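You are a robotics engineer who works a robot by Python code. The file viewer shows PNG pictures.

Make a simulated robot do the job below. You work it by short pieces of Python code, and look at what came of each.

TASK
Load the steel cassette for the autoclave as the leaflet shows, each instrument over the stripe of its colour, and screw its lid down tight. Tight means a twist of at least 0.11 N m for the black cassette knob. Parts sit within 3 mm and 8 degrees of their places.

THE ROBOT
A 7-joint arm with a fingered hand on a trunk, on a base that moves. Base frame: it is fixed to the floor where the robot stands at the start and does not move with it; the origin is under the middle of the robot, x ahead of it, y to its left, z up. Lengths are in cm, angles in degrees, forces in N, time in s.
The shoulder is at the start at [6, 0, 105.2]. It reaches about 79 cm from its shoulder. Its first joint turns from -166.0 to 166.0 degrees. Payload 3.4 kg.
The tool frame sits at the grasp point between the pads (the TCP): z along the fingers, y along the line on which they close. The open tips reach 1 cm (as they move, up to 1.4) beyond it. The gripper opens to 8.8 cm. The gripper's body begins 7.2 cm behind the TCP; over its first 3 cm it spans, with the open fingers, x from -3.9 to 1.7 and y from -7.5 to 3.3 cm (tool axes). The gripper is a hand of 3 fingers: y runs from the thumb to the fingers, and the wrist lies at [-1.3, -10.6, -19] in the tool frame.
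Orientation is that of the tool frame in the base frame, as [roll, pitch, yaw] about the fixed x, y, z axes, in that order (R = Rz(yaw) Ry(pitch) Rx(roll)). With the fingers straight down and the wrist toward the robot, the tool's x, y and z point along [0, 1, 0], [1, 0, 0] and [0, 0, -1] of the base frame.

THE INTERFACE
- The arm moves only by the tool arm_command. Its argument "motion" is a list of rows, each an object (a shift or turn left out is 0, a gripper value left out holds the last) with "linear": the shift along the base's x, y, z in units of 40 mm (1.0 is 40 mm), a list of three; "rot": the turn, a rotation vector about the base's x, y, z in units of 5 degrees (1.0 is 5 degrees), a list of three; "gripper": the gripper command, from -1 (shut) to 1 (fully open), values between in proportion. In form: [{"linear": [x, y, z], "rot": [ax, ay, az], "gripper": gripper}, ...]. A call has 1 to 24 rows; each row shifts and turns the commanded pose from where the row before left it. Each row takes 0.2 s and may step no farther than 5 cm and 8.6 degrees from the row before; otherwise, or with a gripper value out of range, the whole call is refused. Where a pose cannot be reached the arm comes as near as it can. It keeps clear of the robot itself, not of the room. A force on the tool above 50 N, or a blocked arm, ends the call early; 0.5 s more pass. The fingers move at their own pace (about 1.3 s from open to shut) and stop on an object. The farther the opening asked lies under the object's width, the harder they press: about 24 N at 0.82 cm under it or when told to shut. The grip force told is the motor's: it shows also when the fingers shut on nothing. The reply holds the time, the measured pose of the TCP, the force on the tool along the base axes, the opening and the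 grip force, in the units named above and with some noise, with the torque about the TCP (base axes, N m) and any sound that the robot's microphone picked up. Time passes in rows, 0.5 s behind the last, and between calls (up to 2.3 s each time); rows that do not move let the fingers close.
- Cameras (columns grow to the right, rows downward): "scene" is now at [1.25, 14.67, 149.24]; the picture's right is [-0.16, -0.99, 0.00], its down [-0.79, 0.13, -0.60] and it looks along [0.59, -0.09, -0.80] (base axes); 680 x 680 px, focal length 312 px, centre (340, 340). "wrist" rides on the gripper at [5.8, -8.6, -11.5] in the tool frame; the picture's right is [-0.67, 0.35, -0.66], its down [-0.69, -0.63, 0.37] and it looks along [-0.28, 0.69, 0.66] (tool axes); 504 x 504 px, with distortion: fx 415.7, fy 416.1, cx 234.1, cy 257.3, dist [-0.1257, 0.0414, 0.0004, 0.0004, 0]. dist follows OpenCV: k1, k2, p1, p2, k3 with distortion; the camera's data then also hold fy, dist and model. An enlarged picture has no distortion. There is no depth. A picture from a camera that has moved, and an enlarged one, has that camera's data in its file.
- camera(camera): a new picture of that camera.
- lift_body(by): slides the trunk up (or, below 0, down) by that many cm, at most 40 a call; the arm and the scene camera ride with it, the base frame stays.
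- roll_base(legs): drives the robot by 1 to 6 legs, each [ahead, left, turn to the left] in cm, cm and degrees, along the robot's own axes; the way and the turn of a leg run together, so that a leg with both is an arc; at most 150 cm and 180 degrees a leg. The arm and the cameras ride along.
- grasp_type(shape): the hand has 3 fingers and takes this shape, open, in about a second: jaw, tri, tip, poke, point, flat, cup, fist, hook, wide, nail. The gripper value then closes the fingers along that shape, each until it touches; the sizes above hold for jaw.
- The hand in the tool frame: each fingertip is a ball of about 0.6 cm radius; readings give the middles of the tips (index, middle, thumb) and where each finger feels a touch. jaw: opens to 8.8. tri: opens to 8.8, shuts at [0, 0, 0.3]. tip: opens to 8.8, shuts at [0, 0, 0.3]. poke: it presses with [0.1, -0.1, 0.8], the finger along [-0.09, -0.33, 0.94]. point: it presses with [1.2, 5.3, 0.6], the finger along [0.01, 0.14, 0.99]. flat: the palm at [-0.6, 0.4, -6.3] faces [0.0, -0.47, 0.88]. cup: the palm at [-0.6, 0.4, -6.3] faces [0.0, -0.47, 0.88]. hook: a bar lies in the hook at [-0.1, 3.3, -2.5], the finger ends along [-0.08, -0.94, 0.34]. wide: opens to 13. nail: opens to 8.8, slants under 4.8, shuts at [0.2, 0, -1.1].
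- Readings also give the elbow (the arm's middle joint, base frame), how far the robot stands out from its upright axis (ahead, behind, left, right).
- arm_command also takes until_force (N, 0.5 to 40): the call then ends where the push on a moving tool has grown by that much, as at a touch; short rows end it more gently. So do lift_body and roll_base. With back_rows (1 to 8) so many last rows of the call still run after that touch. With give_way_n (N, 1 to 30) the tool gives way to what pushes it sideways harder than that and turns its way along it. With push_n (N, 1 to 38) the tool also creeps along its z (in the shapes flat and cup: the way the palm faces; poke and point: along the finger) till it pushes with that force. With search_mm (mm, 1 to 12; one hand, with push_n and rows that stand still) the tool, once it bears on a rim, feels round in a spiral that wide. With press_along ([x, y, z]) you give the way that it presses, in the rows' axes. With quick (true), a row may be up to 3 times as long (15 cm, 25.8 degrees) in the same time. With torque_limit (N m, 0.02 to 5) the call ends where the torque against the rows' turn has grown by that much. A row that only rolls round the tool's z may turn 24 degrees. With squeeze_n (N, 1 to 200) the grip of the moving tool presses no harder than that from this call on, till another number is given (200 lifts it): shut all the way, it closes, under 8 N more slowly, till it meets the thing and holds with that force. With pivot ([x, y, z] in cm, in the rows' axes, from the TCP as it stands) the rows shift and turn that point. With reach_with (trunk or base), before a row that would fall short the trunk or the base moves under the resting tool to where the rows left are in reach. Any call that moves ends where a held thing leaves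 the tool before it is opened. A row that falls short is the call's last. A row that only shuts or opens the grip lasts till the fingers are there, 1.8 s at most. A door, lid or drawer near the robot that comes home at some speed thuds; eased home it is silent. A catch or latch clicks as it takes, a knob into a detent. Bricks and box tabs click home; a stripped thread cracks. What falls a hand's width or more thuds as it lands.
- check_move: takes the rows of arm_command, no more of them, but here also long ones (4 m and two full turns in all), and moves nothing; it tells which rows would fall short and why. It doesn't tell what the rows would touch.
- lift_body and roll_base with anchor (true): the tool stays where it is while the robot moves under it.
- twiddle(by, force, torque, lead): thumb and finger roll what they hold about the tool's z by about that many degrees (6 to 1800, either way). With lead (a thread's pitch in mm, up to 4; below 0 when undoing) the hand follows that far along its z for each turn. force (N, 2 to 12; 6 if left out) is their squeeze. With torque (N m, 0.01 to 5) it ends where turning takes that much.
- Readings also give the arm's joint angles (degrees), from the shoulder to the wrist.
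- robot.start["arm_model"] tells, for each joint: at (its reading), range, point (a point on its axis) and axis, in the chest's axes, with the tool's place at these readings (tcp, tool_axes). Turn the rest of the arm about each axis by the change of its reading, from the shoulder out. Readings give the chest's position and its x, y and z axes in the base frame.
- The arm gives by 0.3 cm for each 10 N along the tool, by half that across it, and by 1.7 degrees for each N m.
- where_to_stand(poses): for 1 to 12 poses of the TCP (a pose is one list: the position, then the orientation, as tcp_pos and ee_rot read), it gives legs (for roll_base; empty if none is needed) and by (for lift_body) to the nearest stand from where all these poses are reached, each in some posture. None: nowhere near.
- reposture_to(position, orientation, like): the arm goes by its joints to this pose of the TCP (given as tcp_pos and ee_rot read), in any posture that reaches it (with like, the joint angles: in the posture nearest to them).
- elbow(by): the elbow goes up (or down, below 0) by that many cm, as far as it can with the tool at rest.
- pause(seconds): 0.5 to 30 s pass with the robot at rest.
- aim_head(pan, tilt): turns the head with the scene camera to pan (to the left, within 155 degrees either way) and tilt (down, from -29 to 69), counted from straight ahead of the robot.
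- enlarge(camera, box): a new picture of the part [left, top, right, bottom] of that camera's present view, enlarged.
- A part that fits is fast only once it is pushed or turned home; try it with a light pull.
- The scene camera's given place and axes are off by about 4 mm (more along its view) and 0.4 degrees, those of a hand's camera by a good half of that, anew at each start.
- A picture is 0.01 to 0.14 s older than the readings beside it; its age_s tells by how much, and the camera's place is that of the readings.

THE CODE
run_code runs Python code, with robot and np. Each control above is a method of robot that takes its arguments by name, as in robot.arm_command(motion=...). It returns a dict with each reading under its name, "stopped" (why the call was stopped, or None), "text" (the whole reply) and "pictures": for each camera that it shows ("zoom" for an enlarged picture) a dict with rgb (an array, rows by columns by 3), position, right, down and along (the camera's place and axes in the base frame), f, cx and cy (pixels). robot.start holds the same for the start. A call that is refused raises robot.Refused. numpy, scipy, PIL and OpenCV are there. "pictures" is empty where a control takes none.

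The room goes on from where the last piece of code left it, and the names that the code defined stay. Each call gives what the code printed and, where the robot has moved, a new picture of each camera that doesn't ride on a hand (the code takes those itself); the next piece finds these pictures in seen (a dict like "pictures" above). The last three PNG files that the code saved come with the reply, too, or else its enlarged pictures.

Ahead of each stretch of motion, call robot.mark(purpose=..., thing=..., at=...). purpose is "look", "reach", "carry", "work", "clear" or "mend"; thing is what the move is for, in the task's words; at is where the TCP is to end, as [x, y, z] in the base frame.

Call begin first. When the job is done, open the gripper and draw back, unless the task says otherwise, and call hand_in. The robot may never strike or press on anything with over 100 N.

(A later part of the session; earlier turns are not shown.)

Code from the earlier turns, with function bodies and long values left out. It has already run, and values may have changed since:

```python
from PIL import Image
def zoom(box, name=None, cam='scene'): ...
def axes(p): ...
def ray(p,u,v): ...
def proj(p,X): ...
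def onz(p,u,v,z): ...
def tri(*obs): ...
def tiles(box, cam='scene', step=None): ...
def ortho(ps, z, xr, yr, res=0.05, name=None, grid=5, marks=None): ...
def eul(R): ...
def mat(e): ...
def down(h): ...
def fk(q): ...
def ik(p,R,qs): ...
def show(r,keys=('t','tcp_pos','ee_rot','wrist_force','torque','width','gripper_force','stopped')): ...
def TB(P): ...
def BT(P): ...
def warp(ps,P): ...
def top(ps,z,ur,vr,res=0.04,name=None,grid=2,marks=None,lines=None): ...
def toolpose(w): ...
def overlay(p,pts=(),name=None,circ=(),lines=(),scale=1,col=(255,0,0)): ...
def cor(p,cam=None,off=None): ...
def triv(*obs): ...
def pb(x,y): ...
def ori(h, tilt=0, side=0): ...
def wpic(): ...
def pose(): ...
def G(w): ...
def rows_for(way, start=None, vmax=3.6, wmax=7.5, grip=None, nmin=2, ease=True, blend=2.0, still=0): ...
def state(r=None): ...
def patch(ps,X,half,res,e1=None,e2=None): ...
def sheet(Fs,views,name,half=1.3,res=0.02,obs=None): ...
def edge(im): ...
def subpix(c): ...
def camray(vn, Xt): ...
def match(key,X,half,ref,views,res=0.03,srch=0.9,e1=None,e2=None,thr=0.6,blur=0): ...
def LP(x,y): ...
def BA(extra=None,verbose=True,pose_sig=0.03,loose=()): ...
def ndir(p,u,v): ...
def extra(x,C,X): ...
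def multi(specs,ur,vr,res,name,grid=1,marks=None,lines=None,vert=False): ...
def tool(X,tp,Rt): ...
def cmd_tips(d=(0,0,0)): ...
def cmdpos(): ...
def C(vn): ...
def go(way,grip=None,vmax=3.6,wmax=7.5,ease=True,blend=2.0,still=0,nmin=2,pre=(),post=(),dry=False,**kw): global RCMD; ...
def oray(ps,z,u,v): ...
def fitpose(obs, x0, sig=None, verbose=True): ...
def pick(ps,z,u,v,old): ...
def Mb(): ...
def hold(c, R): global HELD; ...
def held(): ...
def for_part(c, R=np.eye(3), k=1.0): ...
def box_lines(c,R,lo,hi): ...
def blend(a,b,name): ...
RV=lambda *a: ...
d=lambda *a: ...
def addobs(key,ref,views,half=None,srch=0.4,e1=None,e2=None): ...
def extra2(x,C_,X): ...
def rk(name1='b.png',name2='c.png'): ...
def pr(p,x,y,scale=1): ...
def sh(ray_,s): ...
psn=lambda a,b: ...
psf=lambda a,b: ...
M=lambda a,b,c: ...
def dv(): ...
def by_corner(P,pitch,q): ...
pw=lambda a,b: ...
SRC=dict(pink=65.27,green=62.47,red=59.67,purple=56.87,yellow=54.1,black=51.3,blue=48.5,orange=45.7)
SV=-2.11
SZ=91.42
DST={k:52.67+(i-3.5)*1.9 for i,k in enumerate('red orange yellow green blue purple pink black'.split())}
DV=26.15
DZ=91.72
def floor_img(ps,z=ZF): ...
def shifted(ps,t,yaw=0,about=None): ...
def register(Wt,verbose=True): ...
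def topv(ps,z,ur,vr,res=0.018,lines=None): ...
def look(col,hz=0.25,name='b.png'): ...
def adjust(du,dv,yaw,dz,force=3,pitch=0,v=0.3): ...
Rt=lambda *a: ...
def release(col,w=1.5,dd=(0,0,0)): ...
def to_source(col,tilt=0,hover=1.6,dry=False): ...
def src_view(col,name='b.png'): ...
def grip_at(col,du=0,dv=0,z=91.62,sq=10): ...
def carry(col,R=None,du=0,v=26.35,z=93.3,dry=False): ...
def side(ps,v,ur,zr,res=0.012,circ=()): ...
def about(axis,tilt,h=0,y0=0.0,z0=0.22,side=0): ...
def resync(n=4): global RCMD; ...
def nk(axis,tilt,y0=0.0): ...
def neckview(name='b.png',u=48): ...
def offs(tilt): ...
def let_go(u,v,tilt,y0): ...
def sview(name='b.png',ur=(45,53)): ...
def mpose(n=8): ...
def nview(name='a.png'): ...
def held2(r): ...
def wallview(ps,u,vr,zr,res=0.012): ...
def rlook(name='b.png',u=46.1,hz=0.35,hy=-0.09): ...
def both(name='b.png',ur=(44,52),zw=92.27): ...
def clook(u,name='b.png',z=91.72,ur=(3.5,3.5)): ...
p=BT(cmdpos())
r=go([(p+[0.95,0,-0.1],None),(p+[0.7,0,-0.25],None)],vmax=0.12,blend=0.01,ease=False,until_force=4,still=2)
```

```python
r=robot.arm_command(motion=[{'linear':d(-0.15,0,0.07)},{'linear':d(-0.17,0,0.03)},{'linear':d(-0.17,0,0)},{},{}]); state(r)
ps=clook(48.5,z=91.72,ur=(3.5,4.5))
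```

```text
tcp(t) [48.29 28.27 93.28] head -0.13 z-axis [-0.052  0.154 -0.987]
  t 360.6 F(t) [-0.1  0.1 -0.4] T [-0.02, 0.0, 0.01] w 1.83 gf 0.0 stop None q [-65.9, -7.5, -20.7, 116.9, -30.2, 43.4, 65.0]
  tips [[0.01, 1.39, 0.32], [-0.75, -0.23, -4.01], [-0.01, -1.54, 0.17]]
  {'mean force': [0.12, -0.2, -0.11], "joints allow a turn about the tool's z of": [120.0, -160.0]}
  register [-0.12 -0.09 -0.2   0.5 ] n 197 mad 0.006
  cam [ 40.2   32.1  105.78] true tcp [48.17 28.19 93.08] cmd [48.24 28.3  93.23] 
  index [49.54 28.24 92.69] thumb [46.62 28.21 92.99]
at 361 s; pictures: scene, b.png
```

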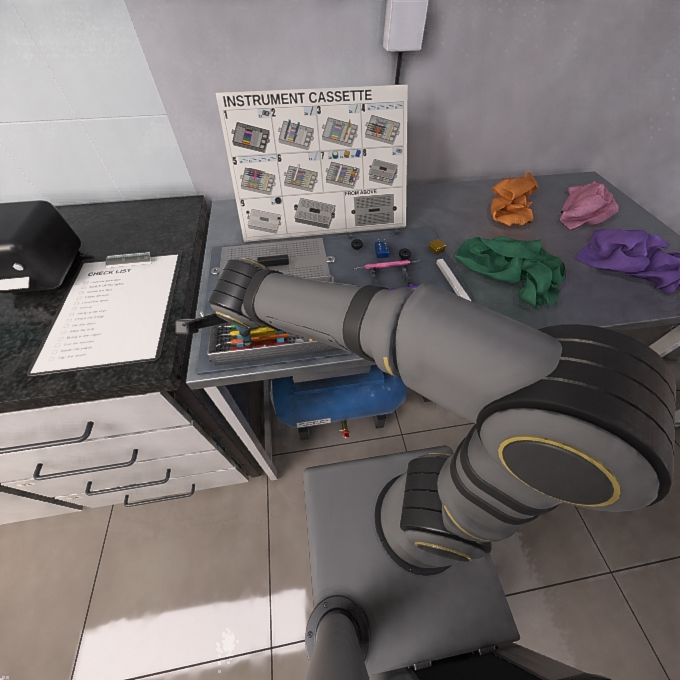

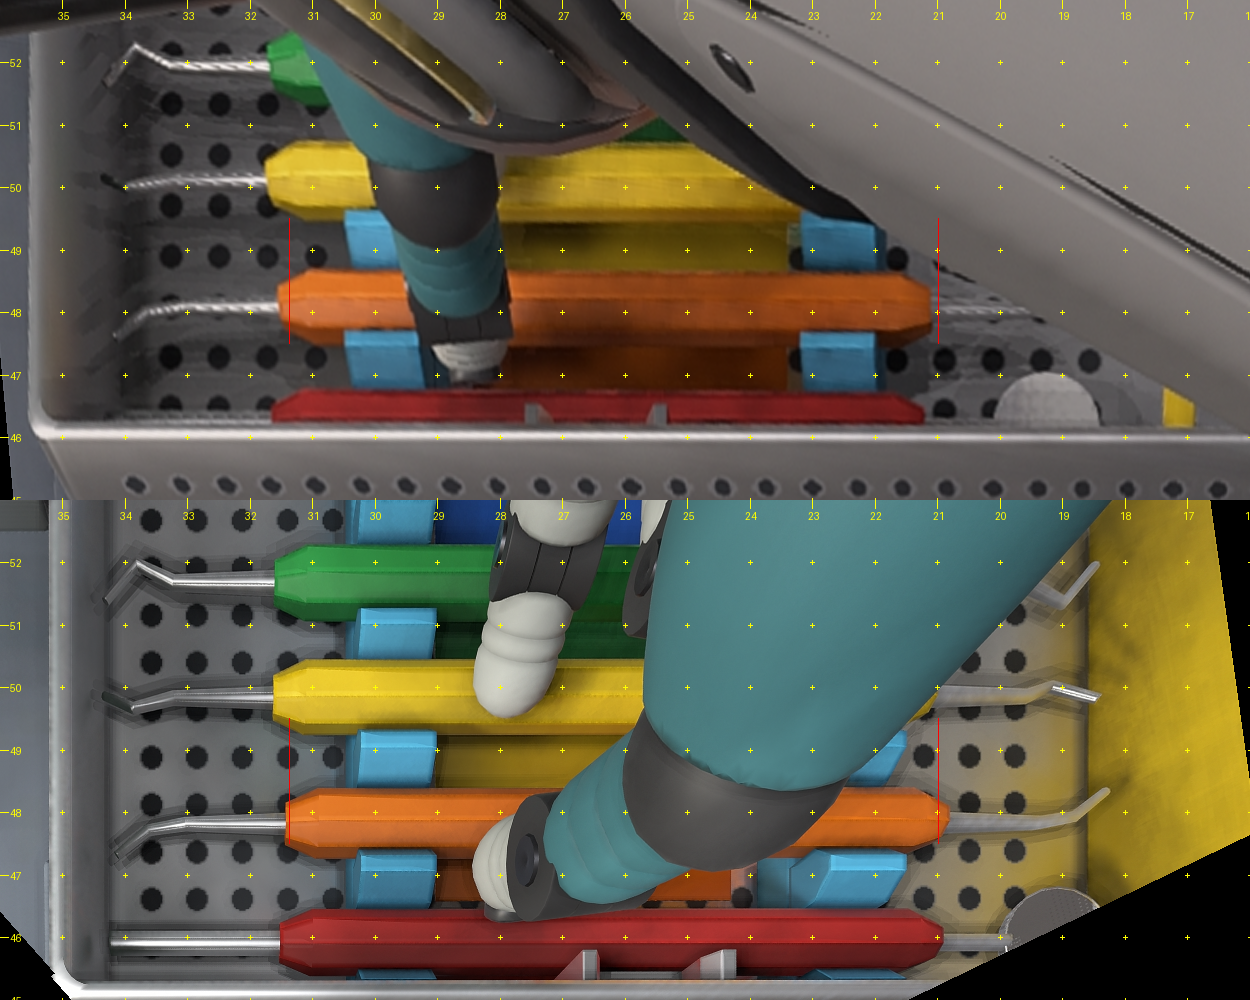

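```python
p=BT(cmdpos())
r=go([((49.2,28.0,93.7),None),((50.2,27.6,93.5),ori(0,-2))],vmax=0.7,wmax=4,blend=0.2,grip=lambda s:0.0,still=2,squeeze_n=4)
r=go([((50.2,27.6,92.7),None)],vmax=0.15,ease=False,until_force=2.5)
ps=clook(48.5,z=92.26,ur=(3.5,4.5))
```

```text
tcp(t) [50.09 27.57 93.48] head -0.12 z-axis [ 0.035  0.003 -0.999]
  t 362.9 F(t) [0.1 0.1 0.8] T [0.02, -0.01, 0.02] w 0.0 gf 3.9 stop None q [-65.6, -3.3, -18.5, 113.6, -39.8, 47.7, 68.5]
  tips [[0.08, 0.33, 0.24], [-0.85, -0.33, -4.51], [-0.02, -0.42, 0.41]]
  {'mean force': [-0.08, -0.12, 0.49], "joints allow a turn about the tool's z of": [110.0, -170.0]}
  cmd [50.22 27.65 93.51]
tcp(t) [50.12 27.56 92.83] head -0.13 z-axis [ 0.036  0.003 -0.999]
  t 364.9 F(t) [-0.2 -0.1  2. ] T [0.02, 0.0, 0.03] w 0.0 gf 4.4 stop stopped in row 6: the force on the tool changed by as much as was asked; the commanded pose now lies on the row's line, as far along as the tool got q [-65.4, -3.2, -18.5, 114.5, -40.3, 46.8, 69.3]
  tips [[0.16, 0.22, 0.25], [-0.78, -0.33, -4.64], [0.01, -0.61, 0.36]]
  {"joints allow a turn about the tool's z of": [110.0, -170.0], 'stopped in row 6': "the force on the tool changed by as much as was asked; the commanded pose now lies on the row's line, as far along as the tool got"}
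  cmd [50.24 27.51 92.87]
  register [-0.17 -0.09 -0.05  0.42] n 205 mad 0.007
  cam [ 40.93  33.19 103.98] true tcp [49.97 27.45 92.79] cmd [50.24 27.51 92.87] 
  index [50.2  27.61 92.54] thumb [49.38 27.46 92.4 ]
at 366 s; pictures: scene, b.png
```

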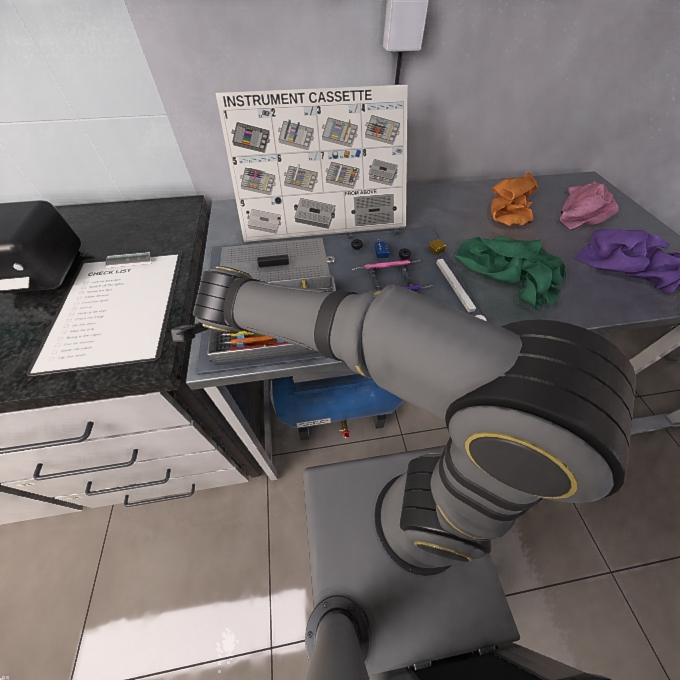

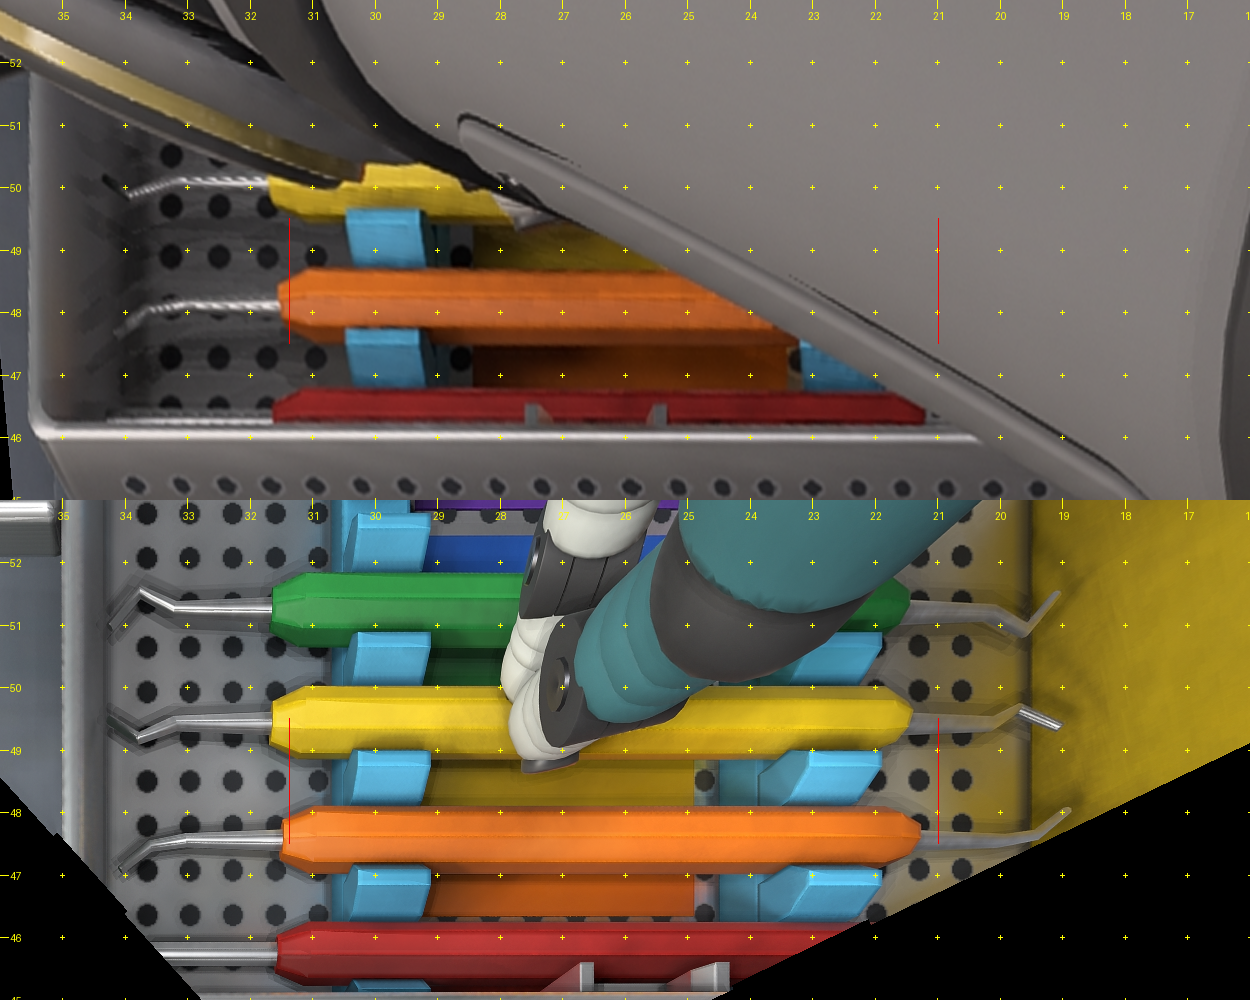

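```python
r=robot.arm_command(motion=[{},{'linear':d(-0.1,0,0)},{'linear':d(-0.1,0,0)},{'linear':d(-0.1,0,0)},{},{}],push_n=4); state(r)
ps=clook(48.5,z=91.72,ur=(3.5,4.5))
```

```text
tcp(t) [49.98 27.51 92.81] head -0.15 z-axis [ 0.038  0.003 -0.999]
  t 367.5 F(t) [1.8 0.7 3.8] T [0.01, -0.02, -0.01] w 0.0 gf 3.8 stop None q [-65.5, -3.6, -18.1, 115.1, -40.9, 47.0, 70.2]
  tips [[0.07, 0.38, 0.42], [-0.72, -0.33, -4.49], [-0.14, -0.47, 0.22]]
  {'mean force': [1.04, 0.42, 3.94], "joints allow a turn about the tool's z of": [110.0, -170.0]}
  register [-0.25 -0.06 -0.14  0.25] n 44 mad 0.007
  cam [ 40.65  33.23 103.86] true tcp [49.69 27.44 92.68] cmd [49.84 27.6  92.6 ] 
  index [50.08 27.51 92.27] thumb [49.23 27.3  92.44]
at 369 s; pictures: scene, b.png
```

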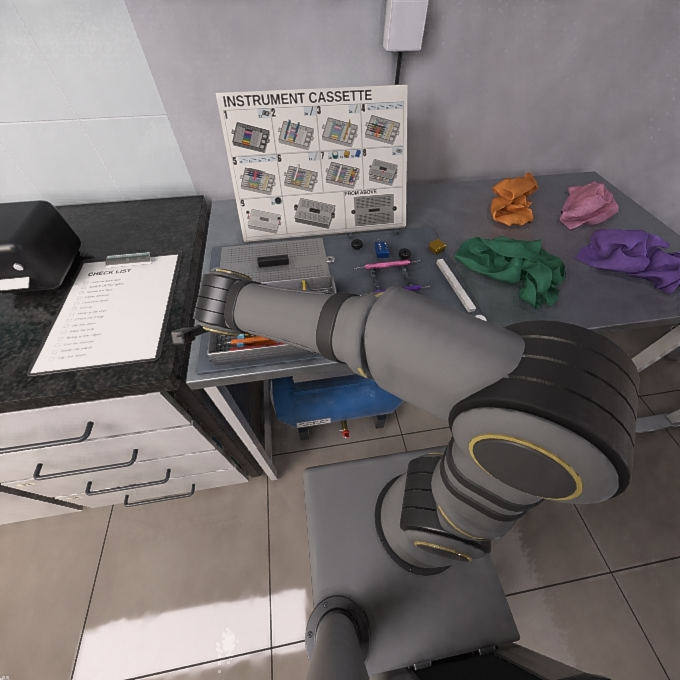

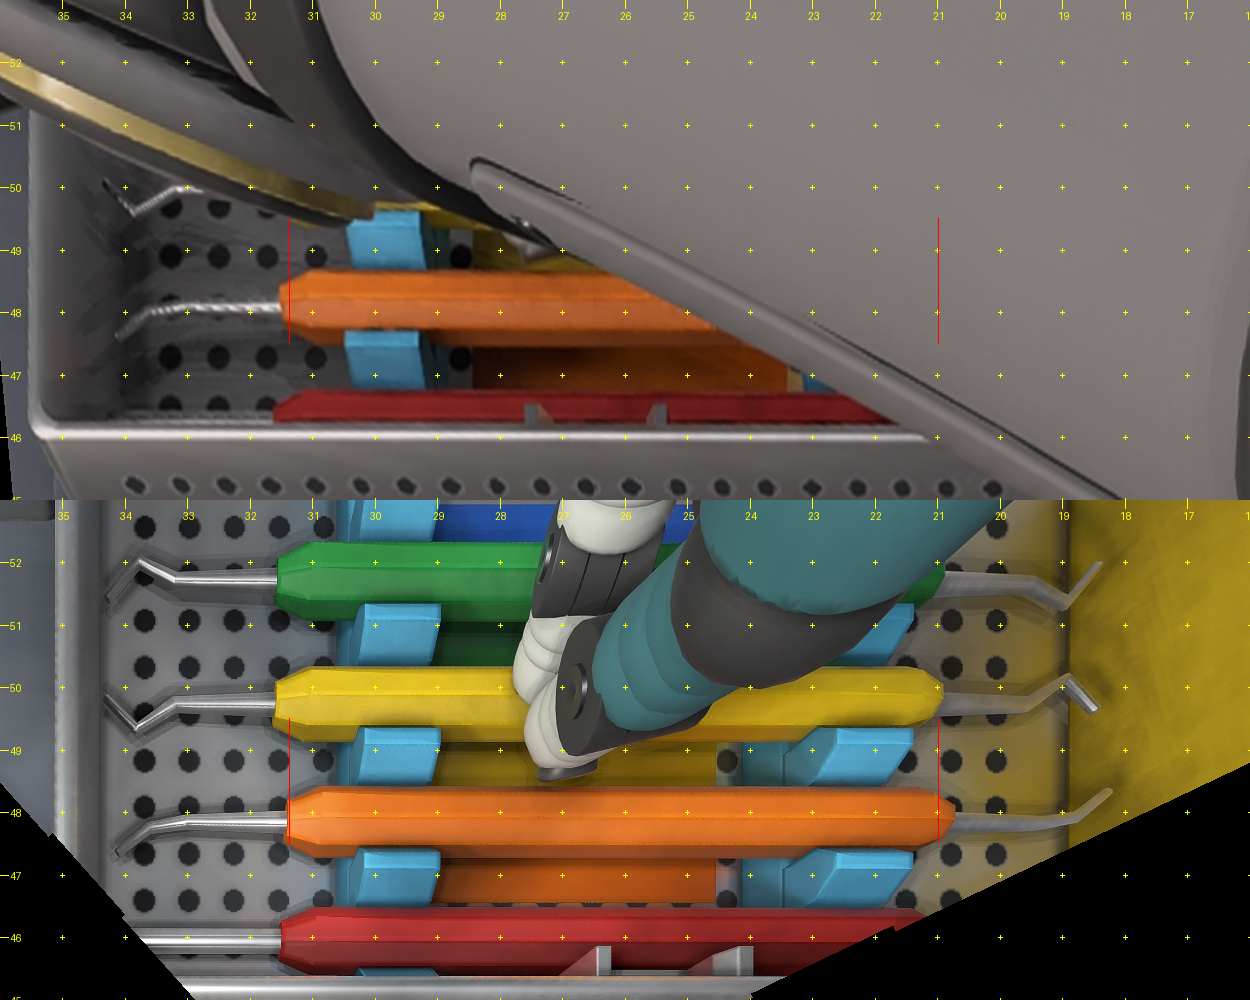

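```python
r=robot.arm_command(motion=[{'linear':d(0.04,-0.12,0)},{'linear':d(0.03,-0.13,0)},{'linear':d(0,-0.12,0)},{},{}],push_n=4); state(r)
ps=clook(48.5,z=91.72,ur=(3.5,4.5))
```

```text
tcp(t) [49.89 27.29 92.78] head -0.05 z-axis [ 0.038  0.006 -0.999]
  t 370.4 F(t) [0.7 1.5 2.5] T [0.01, 0.03, 0.03] w 0.0 gf 4.1 stop None q [-65.3, -4.0, -18.2, 115.6, -40.9, 46.6, 69.8]
  tips [[0.15, 0.05, 0.29], [-0.76, -0.27, -4.62], [-0.08, -0.63, 0.3]]
  {'mean force': [0.48, 1.48, 3.85], "joints allow a turn about the tool's z of": [110.0, -170.0]}
  register [-0.12 -0.1  -0.08  0.39] n 209 mad 0.007
  cam [ 40.69  32.89 103.88] true tcp [49.76 27.18 92.69] cmd [49.98 27.24 92.67] 
  index [49.83 27.34 92.41] thumb [49.15 27.11 92.37]
at 370 s; pictures: scene, b.png
```

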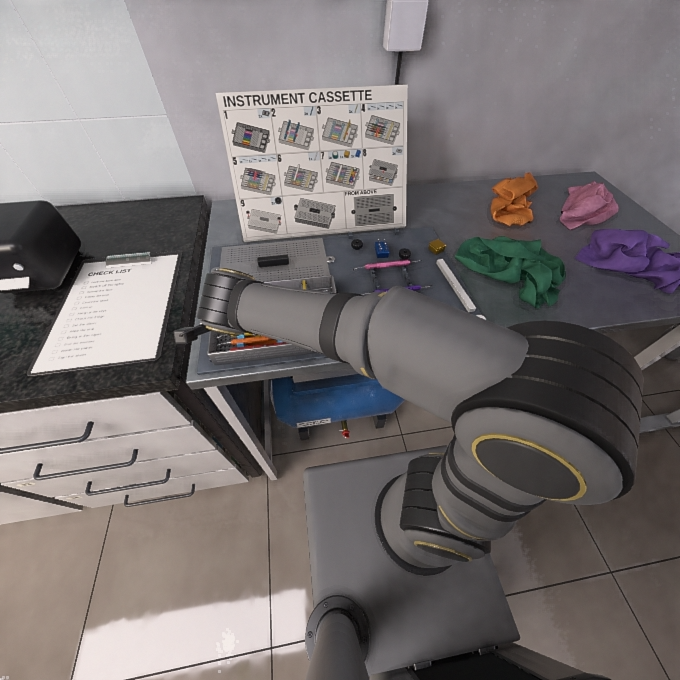

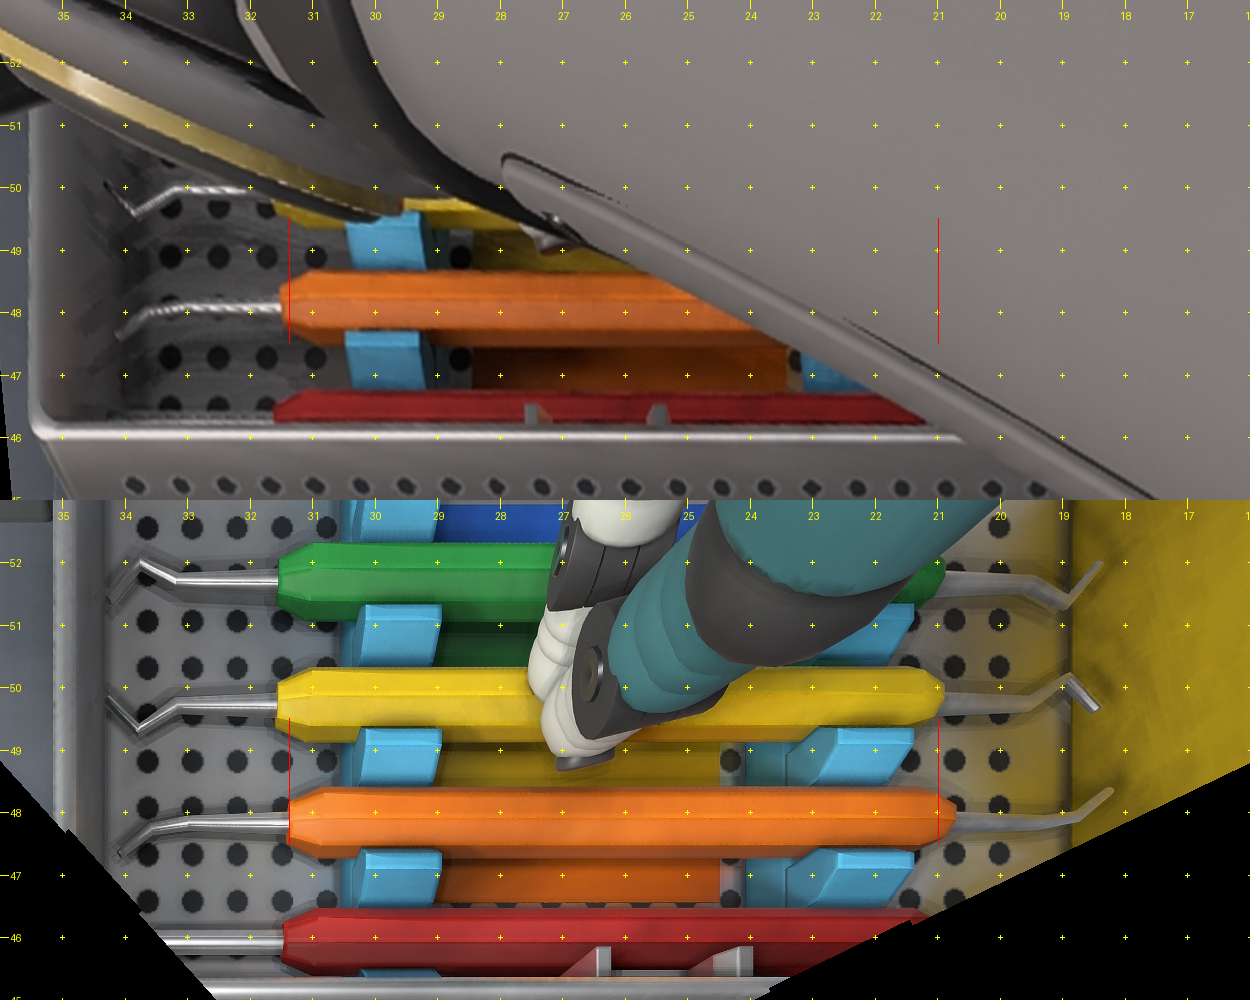

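```python
resync()
robot.mark(purpose='reach', thing='blue instrument', at=list(TB([48.5,SV,91.65])))
p=BT(cmdpos())
way=[(p+[0,0,2.5],None),((p[0],p[1]-3.5,97.5),None),((48.6,SV+2.5,97),ori(0,5)),((48.6,SV,95.3),None),((48.6,SV,93.2),None)]
r=go(way,still=2,grip=lambda s:1.45 if s>0.3 else None,squeeze_n=12)
def slook(u,name='b.png',z=SZ):
    Wt=tiles([0,100,400,504],'wrist'); Wp=cor(Wt); print('  cam',BT(Wp[0]['position']).round(2))
    Image.fromarray(topv(Wp,z,(u-4,u+4.5),(-11,7),0.016)).save(name); return Wp
slook(48.5)
St=tiles([200,270,310,370]); Sp=cor(St); Image.fromarray(topv(Sp,91.72,(44,54),(16,36),0.016,[[(44,26.17+k),(54,26.17+k)] for k in (-5.19,5.19)])).save('a.png')
```

```text
tcp(t) [48.51 -2.38 93.37] head 0.26 z-axis [-0.088 -0.005 -0.996]
  t 374.0 F(t) [-0.6  0.1 -0.8] T [0.03, 0.02, -0.02] w 1.39 gf 0.1 stop None q [-54.1, -42.0, -49.3, 129.2, -42.5, 52.3, 21.9]
  tips [[0.07, 1.3, 0.32], [-0.7, -0.28, -3.98], [0.08, -1.39, 0.32]]
  {'mean force': [0.26, -0.05, -0.29], "joints allow a turn about the tool's z of": [170.0, -140.0]}
  cmd [48.57 -2.21 93.25]
  cam [ 40.94   3.49 105.56]
at 374 s; pictures: scene, b.png, a.png
```

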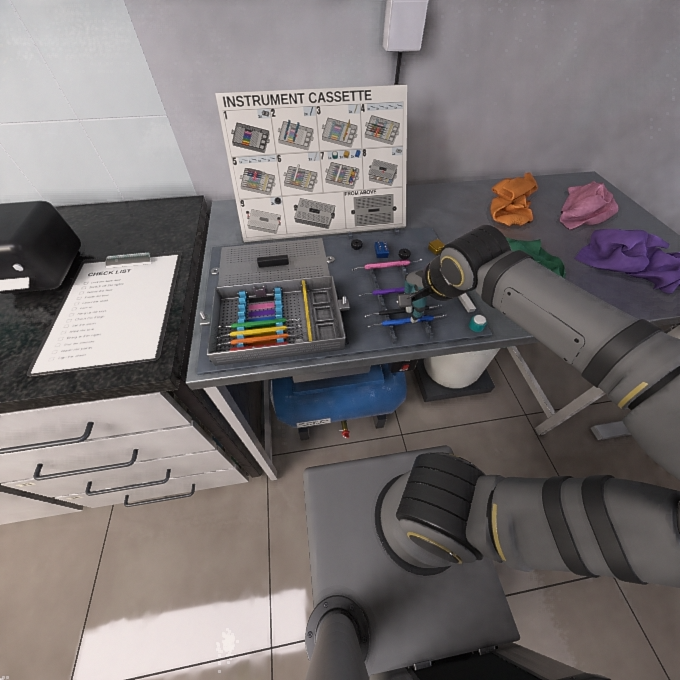

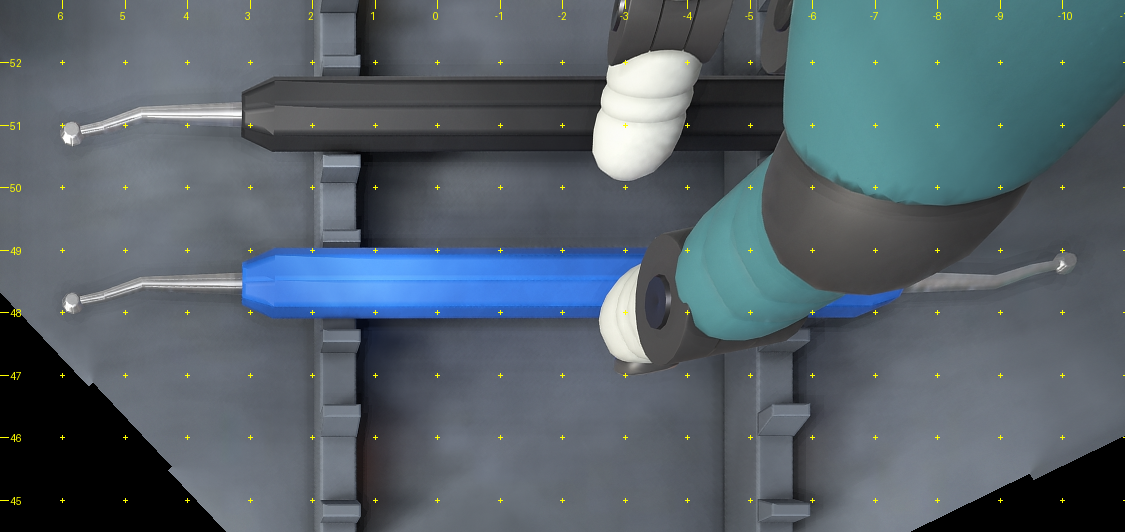

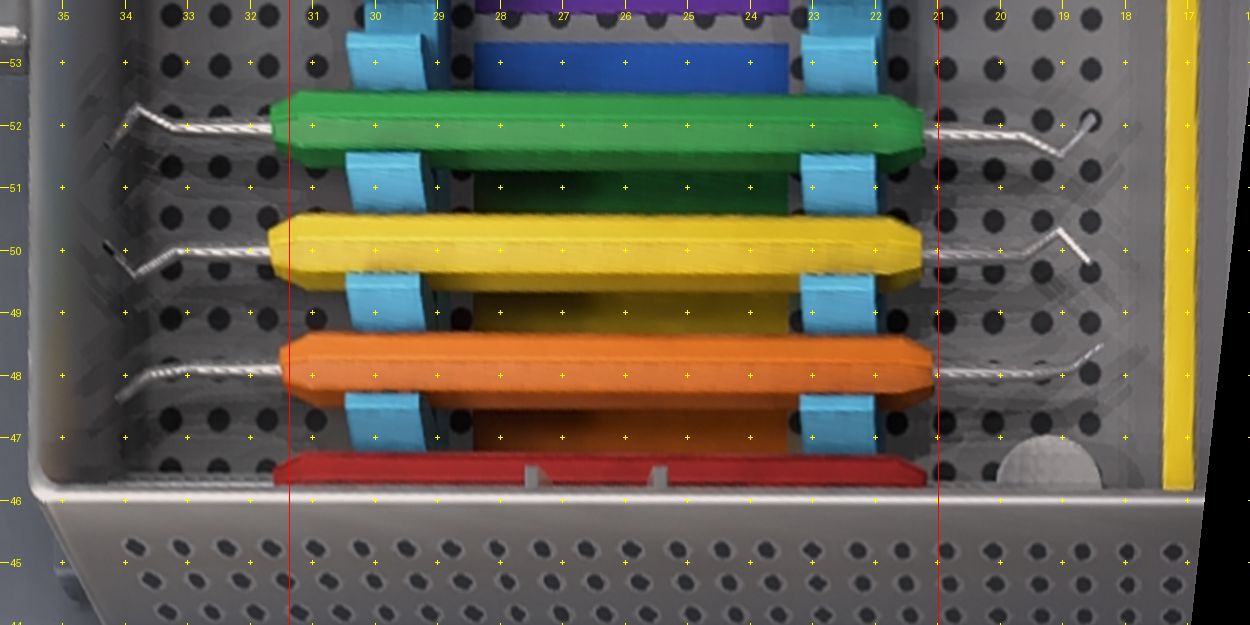

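```python
r=go([((48.52,-1.98,92.7),None),((48.52,-1.98,91.67),None)],vmax=0.6,blend=0.1,still=2,until_force=4)
r=robot.arm_command(motion=[{'gripper':-1},{},{}],squeeze_n=12); state(r)
slook(48.5,'a.png')
ok=held2(r) and abs((r['touch'][0][2]+r['touch'][2][2])/2-(r['fingertips'][0][2]+r['fingertips'][2][2])/2)<0.12 and r['gripper_force']>8
print(ok)
if ok:
    robot.mark(purpose='carry', thing='blue instrument', at=list(TB([53.62,26.15,92.0])))
    p=BT(cmdpos())
    way=[(p+[0,0,2.3],None),((49,p[1]+3,97.9),None),((53.8,23.3,97.9),ori(0,9)),((53.8,26.25,96.3),None),((53.8,26.25,93.3),None)]
    r=go(way,still=2)
    ps=clook(53.6,z=92.9)
```

```text
tcp(t) [48.42 -1.89 91.78] head 0.22 z-axis [-0.088 -0.006 -0.996]
  t 375.9 F(t) [-0.6 -0.1 -0.6] T [0.03, 0.02, -0.01] w 1.39 gf 0.1 stop None q [-53.4, -41.0, -50.0, 132.2, -43.3, 48.9, 23.2]
  tips [[0.07, 1.3, 0.32], [-0.7, -0.28, -3.98], [0.08, -1.39, 0.32]]
  {'mean force': [0.01, -0.3, -0.18], "joints allow a turn about the tool's z of": [190.0, -170.0]}
  cmd [48.52 -1.98 91.67]
tcp(t) [48.45 -1.92 91.82] head 0.13 z-axis [-0.088 -0.006 -0.996]
  t 377.1 F(t) [-0.1 -0.4  0.3] T [0.0, -0.01, -0.05] w 0.47 gf 12.5 stop None q [-53.4, -40.9, -50.0, 132.0, -43.3, 48.9, 23.3]
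  tips [[0.5, 0.85, 0.39], [-0.72, -0.24, -4.48], [0.21, -0.79, 0.2]]
  {'mean force': [0.38, -0.25, 0.48], 'touch': [[0.44, 0.51, 0.37], None, [0.22, -0.4, 0.21]], "joints allow a turn about the tool's z of": [190.0, -170.0]}
  cam [ 40.89   3.98 104.  ]
True
tcp(t) [53.83 26.07 93.41] head 0.02 z-axis [-0.159 -0.007 -0.987]
  t 380.6 F(t) [ 0.4  0.3 -0.9] T [0.04, 0.02, -0.03] w 0.57 gf 11.5 stop None q [-69.7, 7.5, -35.7, 99.7, -14.6, 52.0, 41.5]
  tips [[0.13, 0.8, 0.3], [-0.66, -0.13, -4.93], [0.1, -0.8, 0.26]]
  {'mean force': [0.3, -0.11, -0.24], 'touch': [[0.14, 0.45, 0.33], None, [0.07, -0.36, 0.19]], "joints allow a turn about the tool's z of": [90.0, -140.0]}
  cmd [53.84 26.2  93.35]
  register [-0.2  -0.08 -0.23  0.34] n 169 mad 0.005
  cam [ 46.93  31.88 105.86] true tcp [53.63 25.99 93.18] cmd [53.84 26.2  93.35] 
  index [54.37 26.12 92.76] thumb [52.8  26.09 93.05]
at 381 s; pictures: scene, a.png, b.png
```

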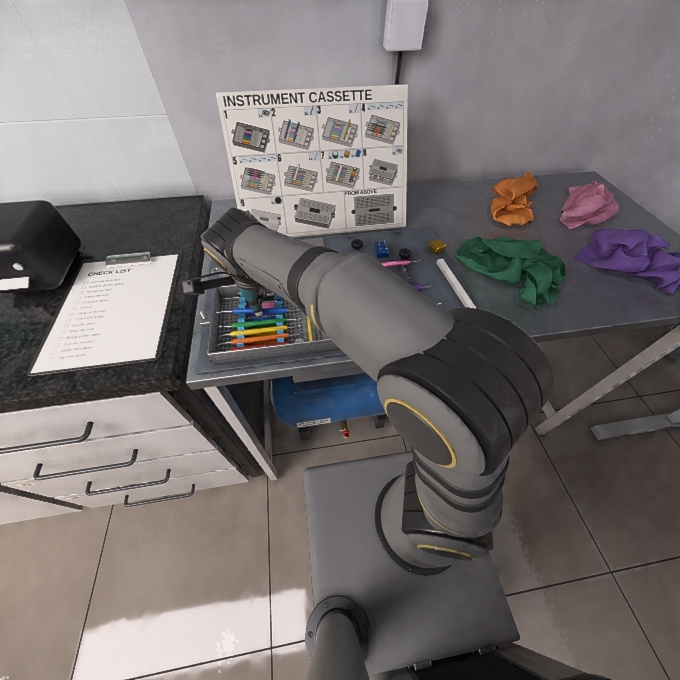

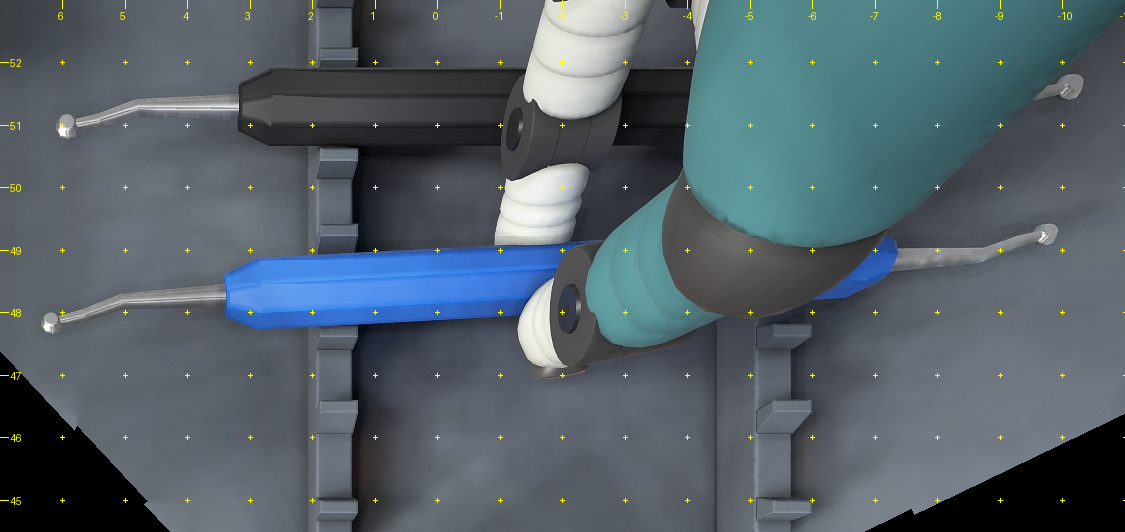

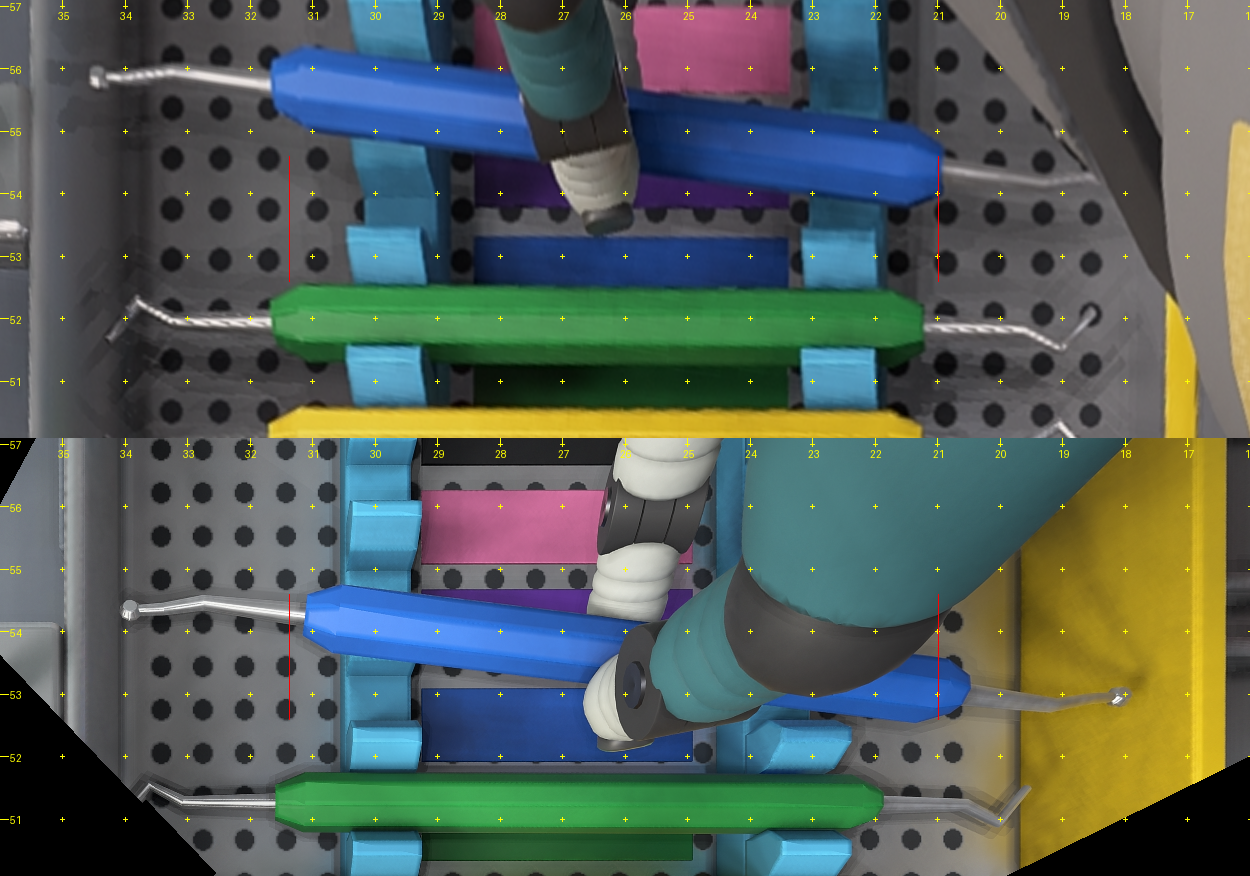

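```python
print(SRC,DST,SV,SZ,DV,DZ)
ps=clook(53.62,'b.png',92.9,(3.5,4.5))
```

```text
{'pink': 65.27, 'green': 62.47, 'red': 59.67, 'purple': 56.87, 'yellow': 54.1, 'black': 51.3, 'blue': 48.5, 'orange': 45.7} {'red': 46.02, 'orange': 47.92, 'yellow': 49.82, 'green': 51.72, 'blue': 53.620000000000005, 'purple': 55.52, 'pink': 57.42, 'black': 59.32} -2.11 91.42 26.15 91.72
  register [-0.2  -0.08 -0.23  0.34] n 167 mad 0.005
  cam [ 46.93  31.88 105.86] true tcp [53.63 25.99 93.18] cmd [53.84 26.2  93.35] 
  index [54.37 26.12 92.76] thumb [52.8  26.09 93.05]
at 381 s; pictures: scene, b.png
```

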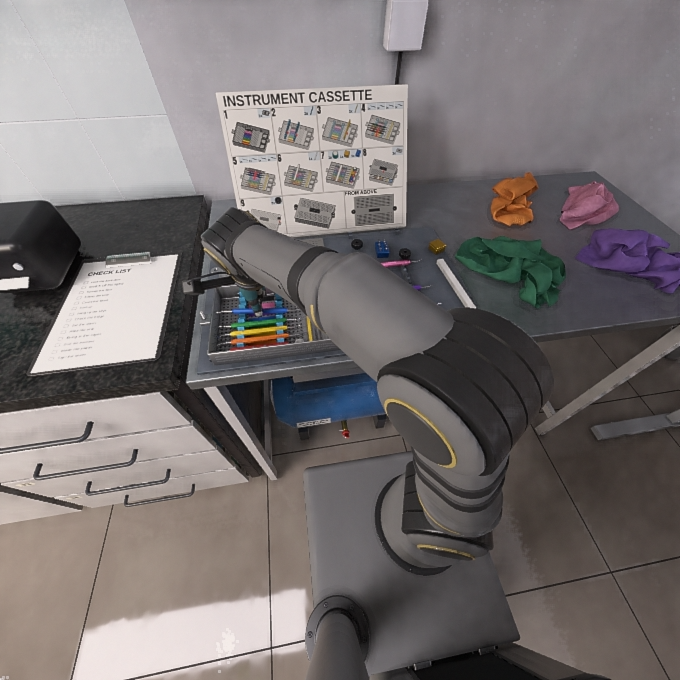

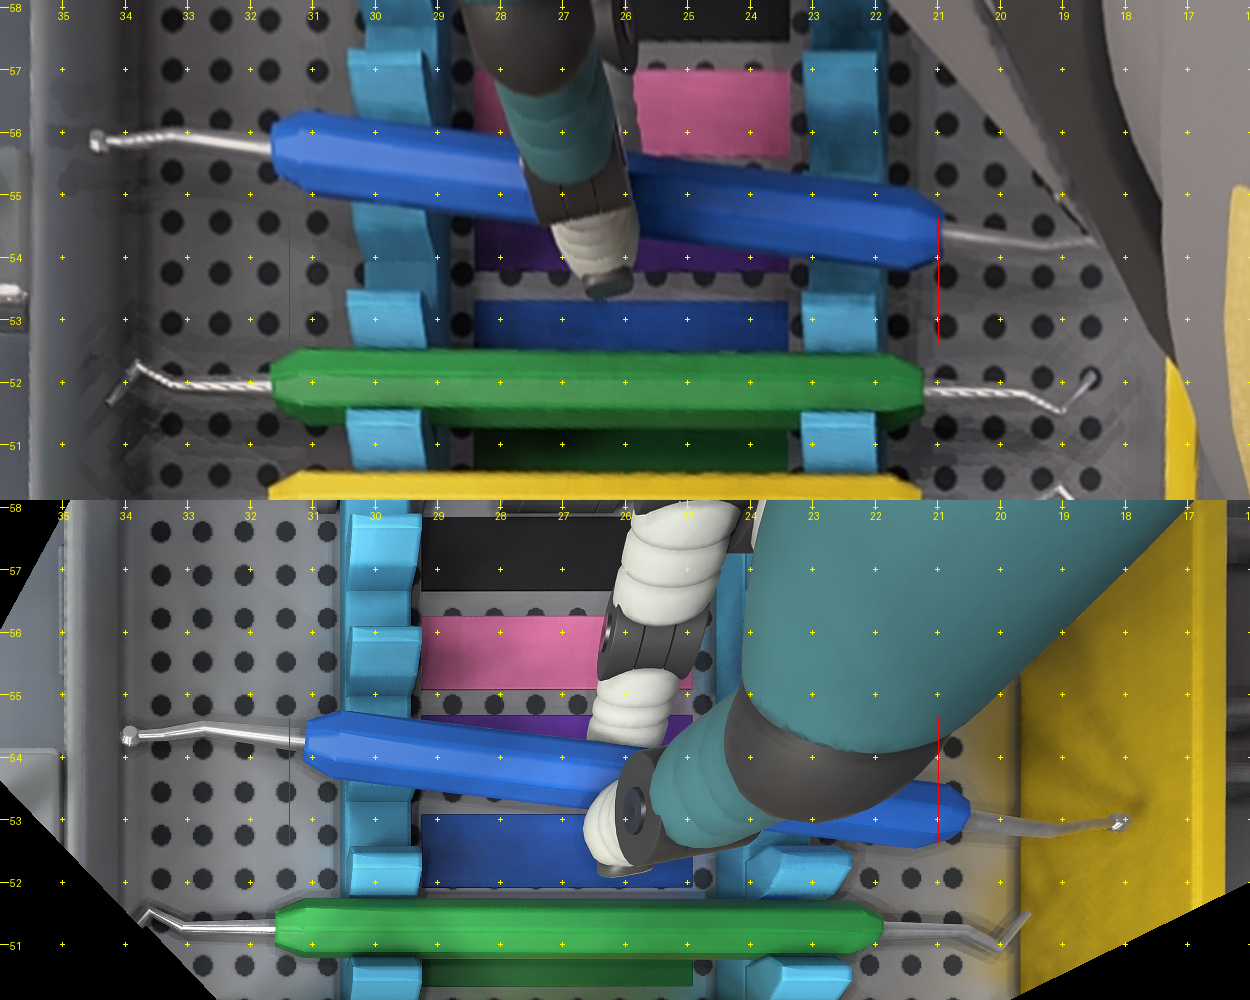

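```python
def scam(): return BT(cor(robot.camera(camera='scene')['pictures']['scene'])['position'])
def ray2(c1,p1,c2,p2):
    d1=np.array(p1)-c1; d2=np.array(p2)-c2
    s=np.linalg.lstsq(np.c_[d1,-d2],c2-c1,rcond=None)[0]; a=c1+s[0]*d1; b=c2+s[1]*d2
    return (a+b)/2,np.linalg.norm(a-b)
def ends(sl,sr,wl,wr,wc,zw,su=-0.12):
    sc=scam(); o=np.array([su,0,0])
    L,e1=ray2(sc+o,np.r_[sl,91.72]+o,np.array(wc),np.r_[wl,zw]); R,e2=ray2(sc+o,np.r_[sr,91.72]+o,np.array(wc),np.r_[wr,zw])
    dv=L-R; print('L',L.round(2),round(e1,2),'R',R.round(2),round(e2,2),'centre',((L+R)/2).round(2),'len',np.linalg.norm(dv).round(2),'needs yaw',np.degrees(np.arctan2(dv[0],dv[1])).round(1),'pitch',-np.degrees(np.arcsin(dv[2]/np.linalg.norm(dv))).round(1))
    return L,R
print(scam())
ends((55.8,31.65),(54.42,20.95),(54.22,31.1),(53.08,20.5),(46.93,31.88,105.86),92.9,-0.2)
ends((51.97,31.65),(51.85,21.25),(51.32,31.58),(51.25,21.85),(46.93,31.88,105.86),92.9,-0.2)
```

```text
[ 12.05   17.625 137.726]
L [53.91 31.12 93.48] 0.03 R [52.88 20.83 93.23] 0.08 centre [53.39 25.98 93.36] len 10.35 needs yaw 5.7 pitch -1.4
L [51.65 31.58 91.88] 0.06 R [51.5  21.2  91.99] 0.13 centre [51.57 26.39 91.94] len 10.38 needs yaw 0.9 pitch 0.6
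at 381 s; pictures: none, as the robot has not moved
```

```python
robot.mark(purpose='carry',thing='blue instrument',at=[float(x) for x in TB([53.62,26.15,91.9])])
r=adjust(0.05,0.15,5.0,-0.45,force=3,pitch=-2,v=0.3)
ps=clook(53.62,'b.png',92.6,(3.5,4.5))
```

```text
tcp(t) [53.96 26.43 92.87] head 4.65 z-axis [-0.158 -0.051 -0.986]
  t 382.4 F(t) [0.1 0.3 1. ] T [0.0, -0.01, -0.01] w 0.55 gf 12.2 stop None q [-68.8, 8.5, -34.8, 99.5, -13.2, 51.0, 35.8]
  tips [[0.13, 0.8, 0.3], [-0.66, -0.13, -4.93], [0.0, -0.77, 0.23]]
  {'touch': [[0.05, 0.49, 0.38], None, [0.06, -0.33, 0.25]], "joints allow a turn about the tool's z of": [90.0, -130.0]}
  cmd [53.86 26.35 92.89]
  register: too few matches 0
  cam [ 46.81  32.15 105.37] true tcp [53.96 26.43 92.87] cmd [53.86 26.35 92.89] 
  index [54.69 26.61 92.44] thumb [53.17 26.36 92.77]
at 382 s; pictures: scene, b.png
```

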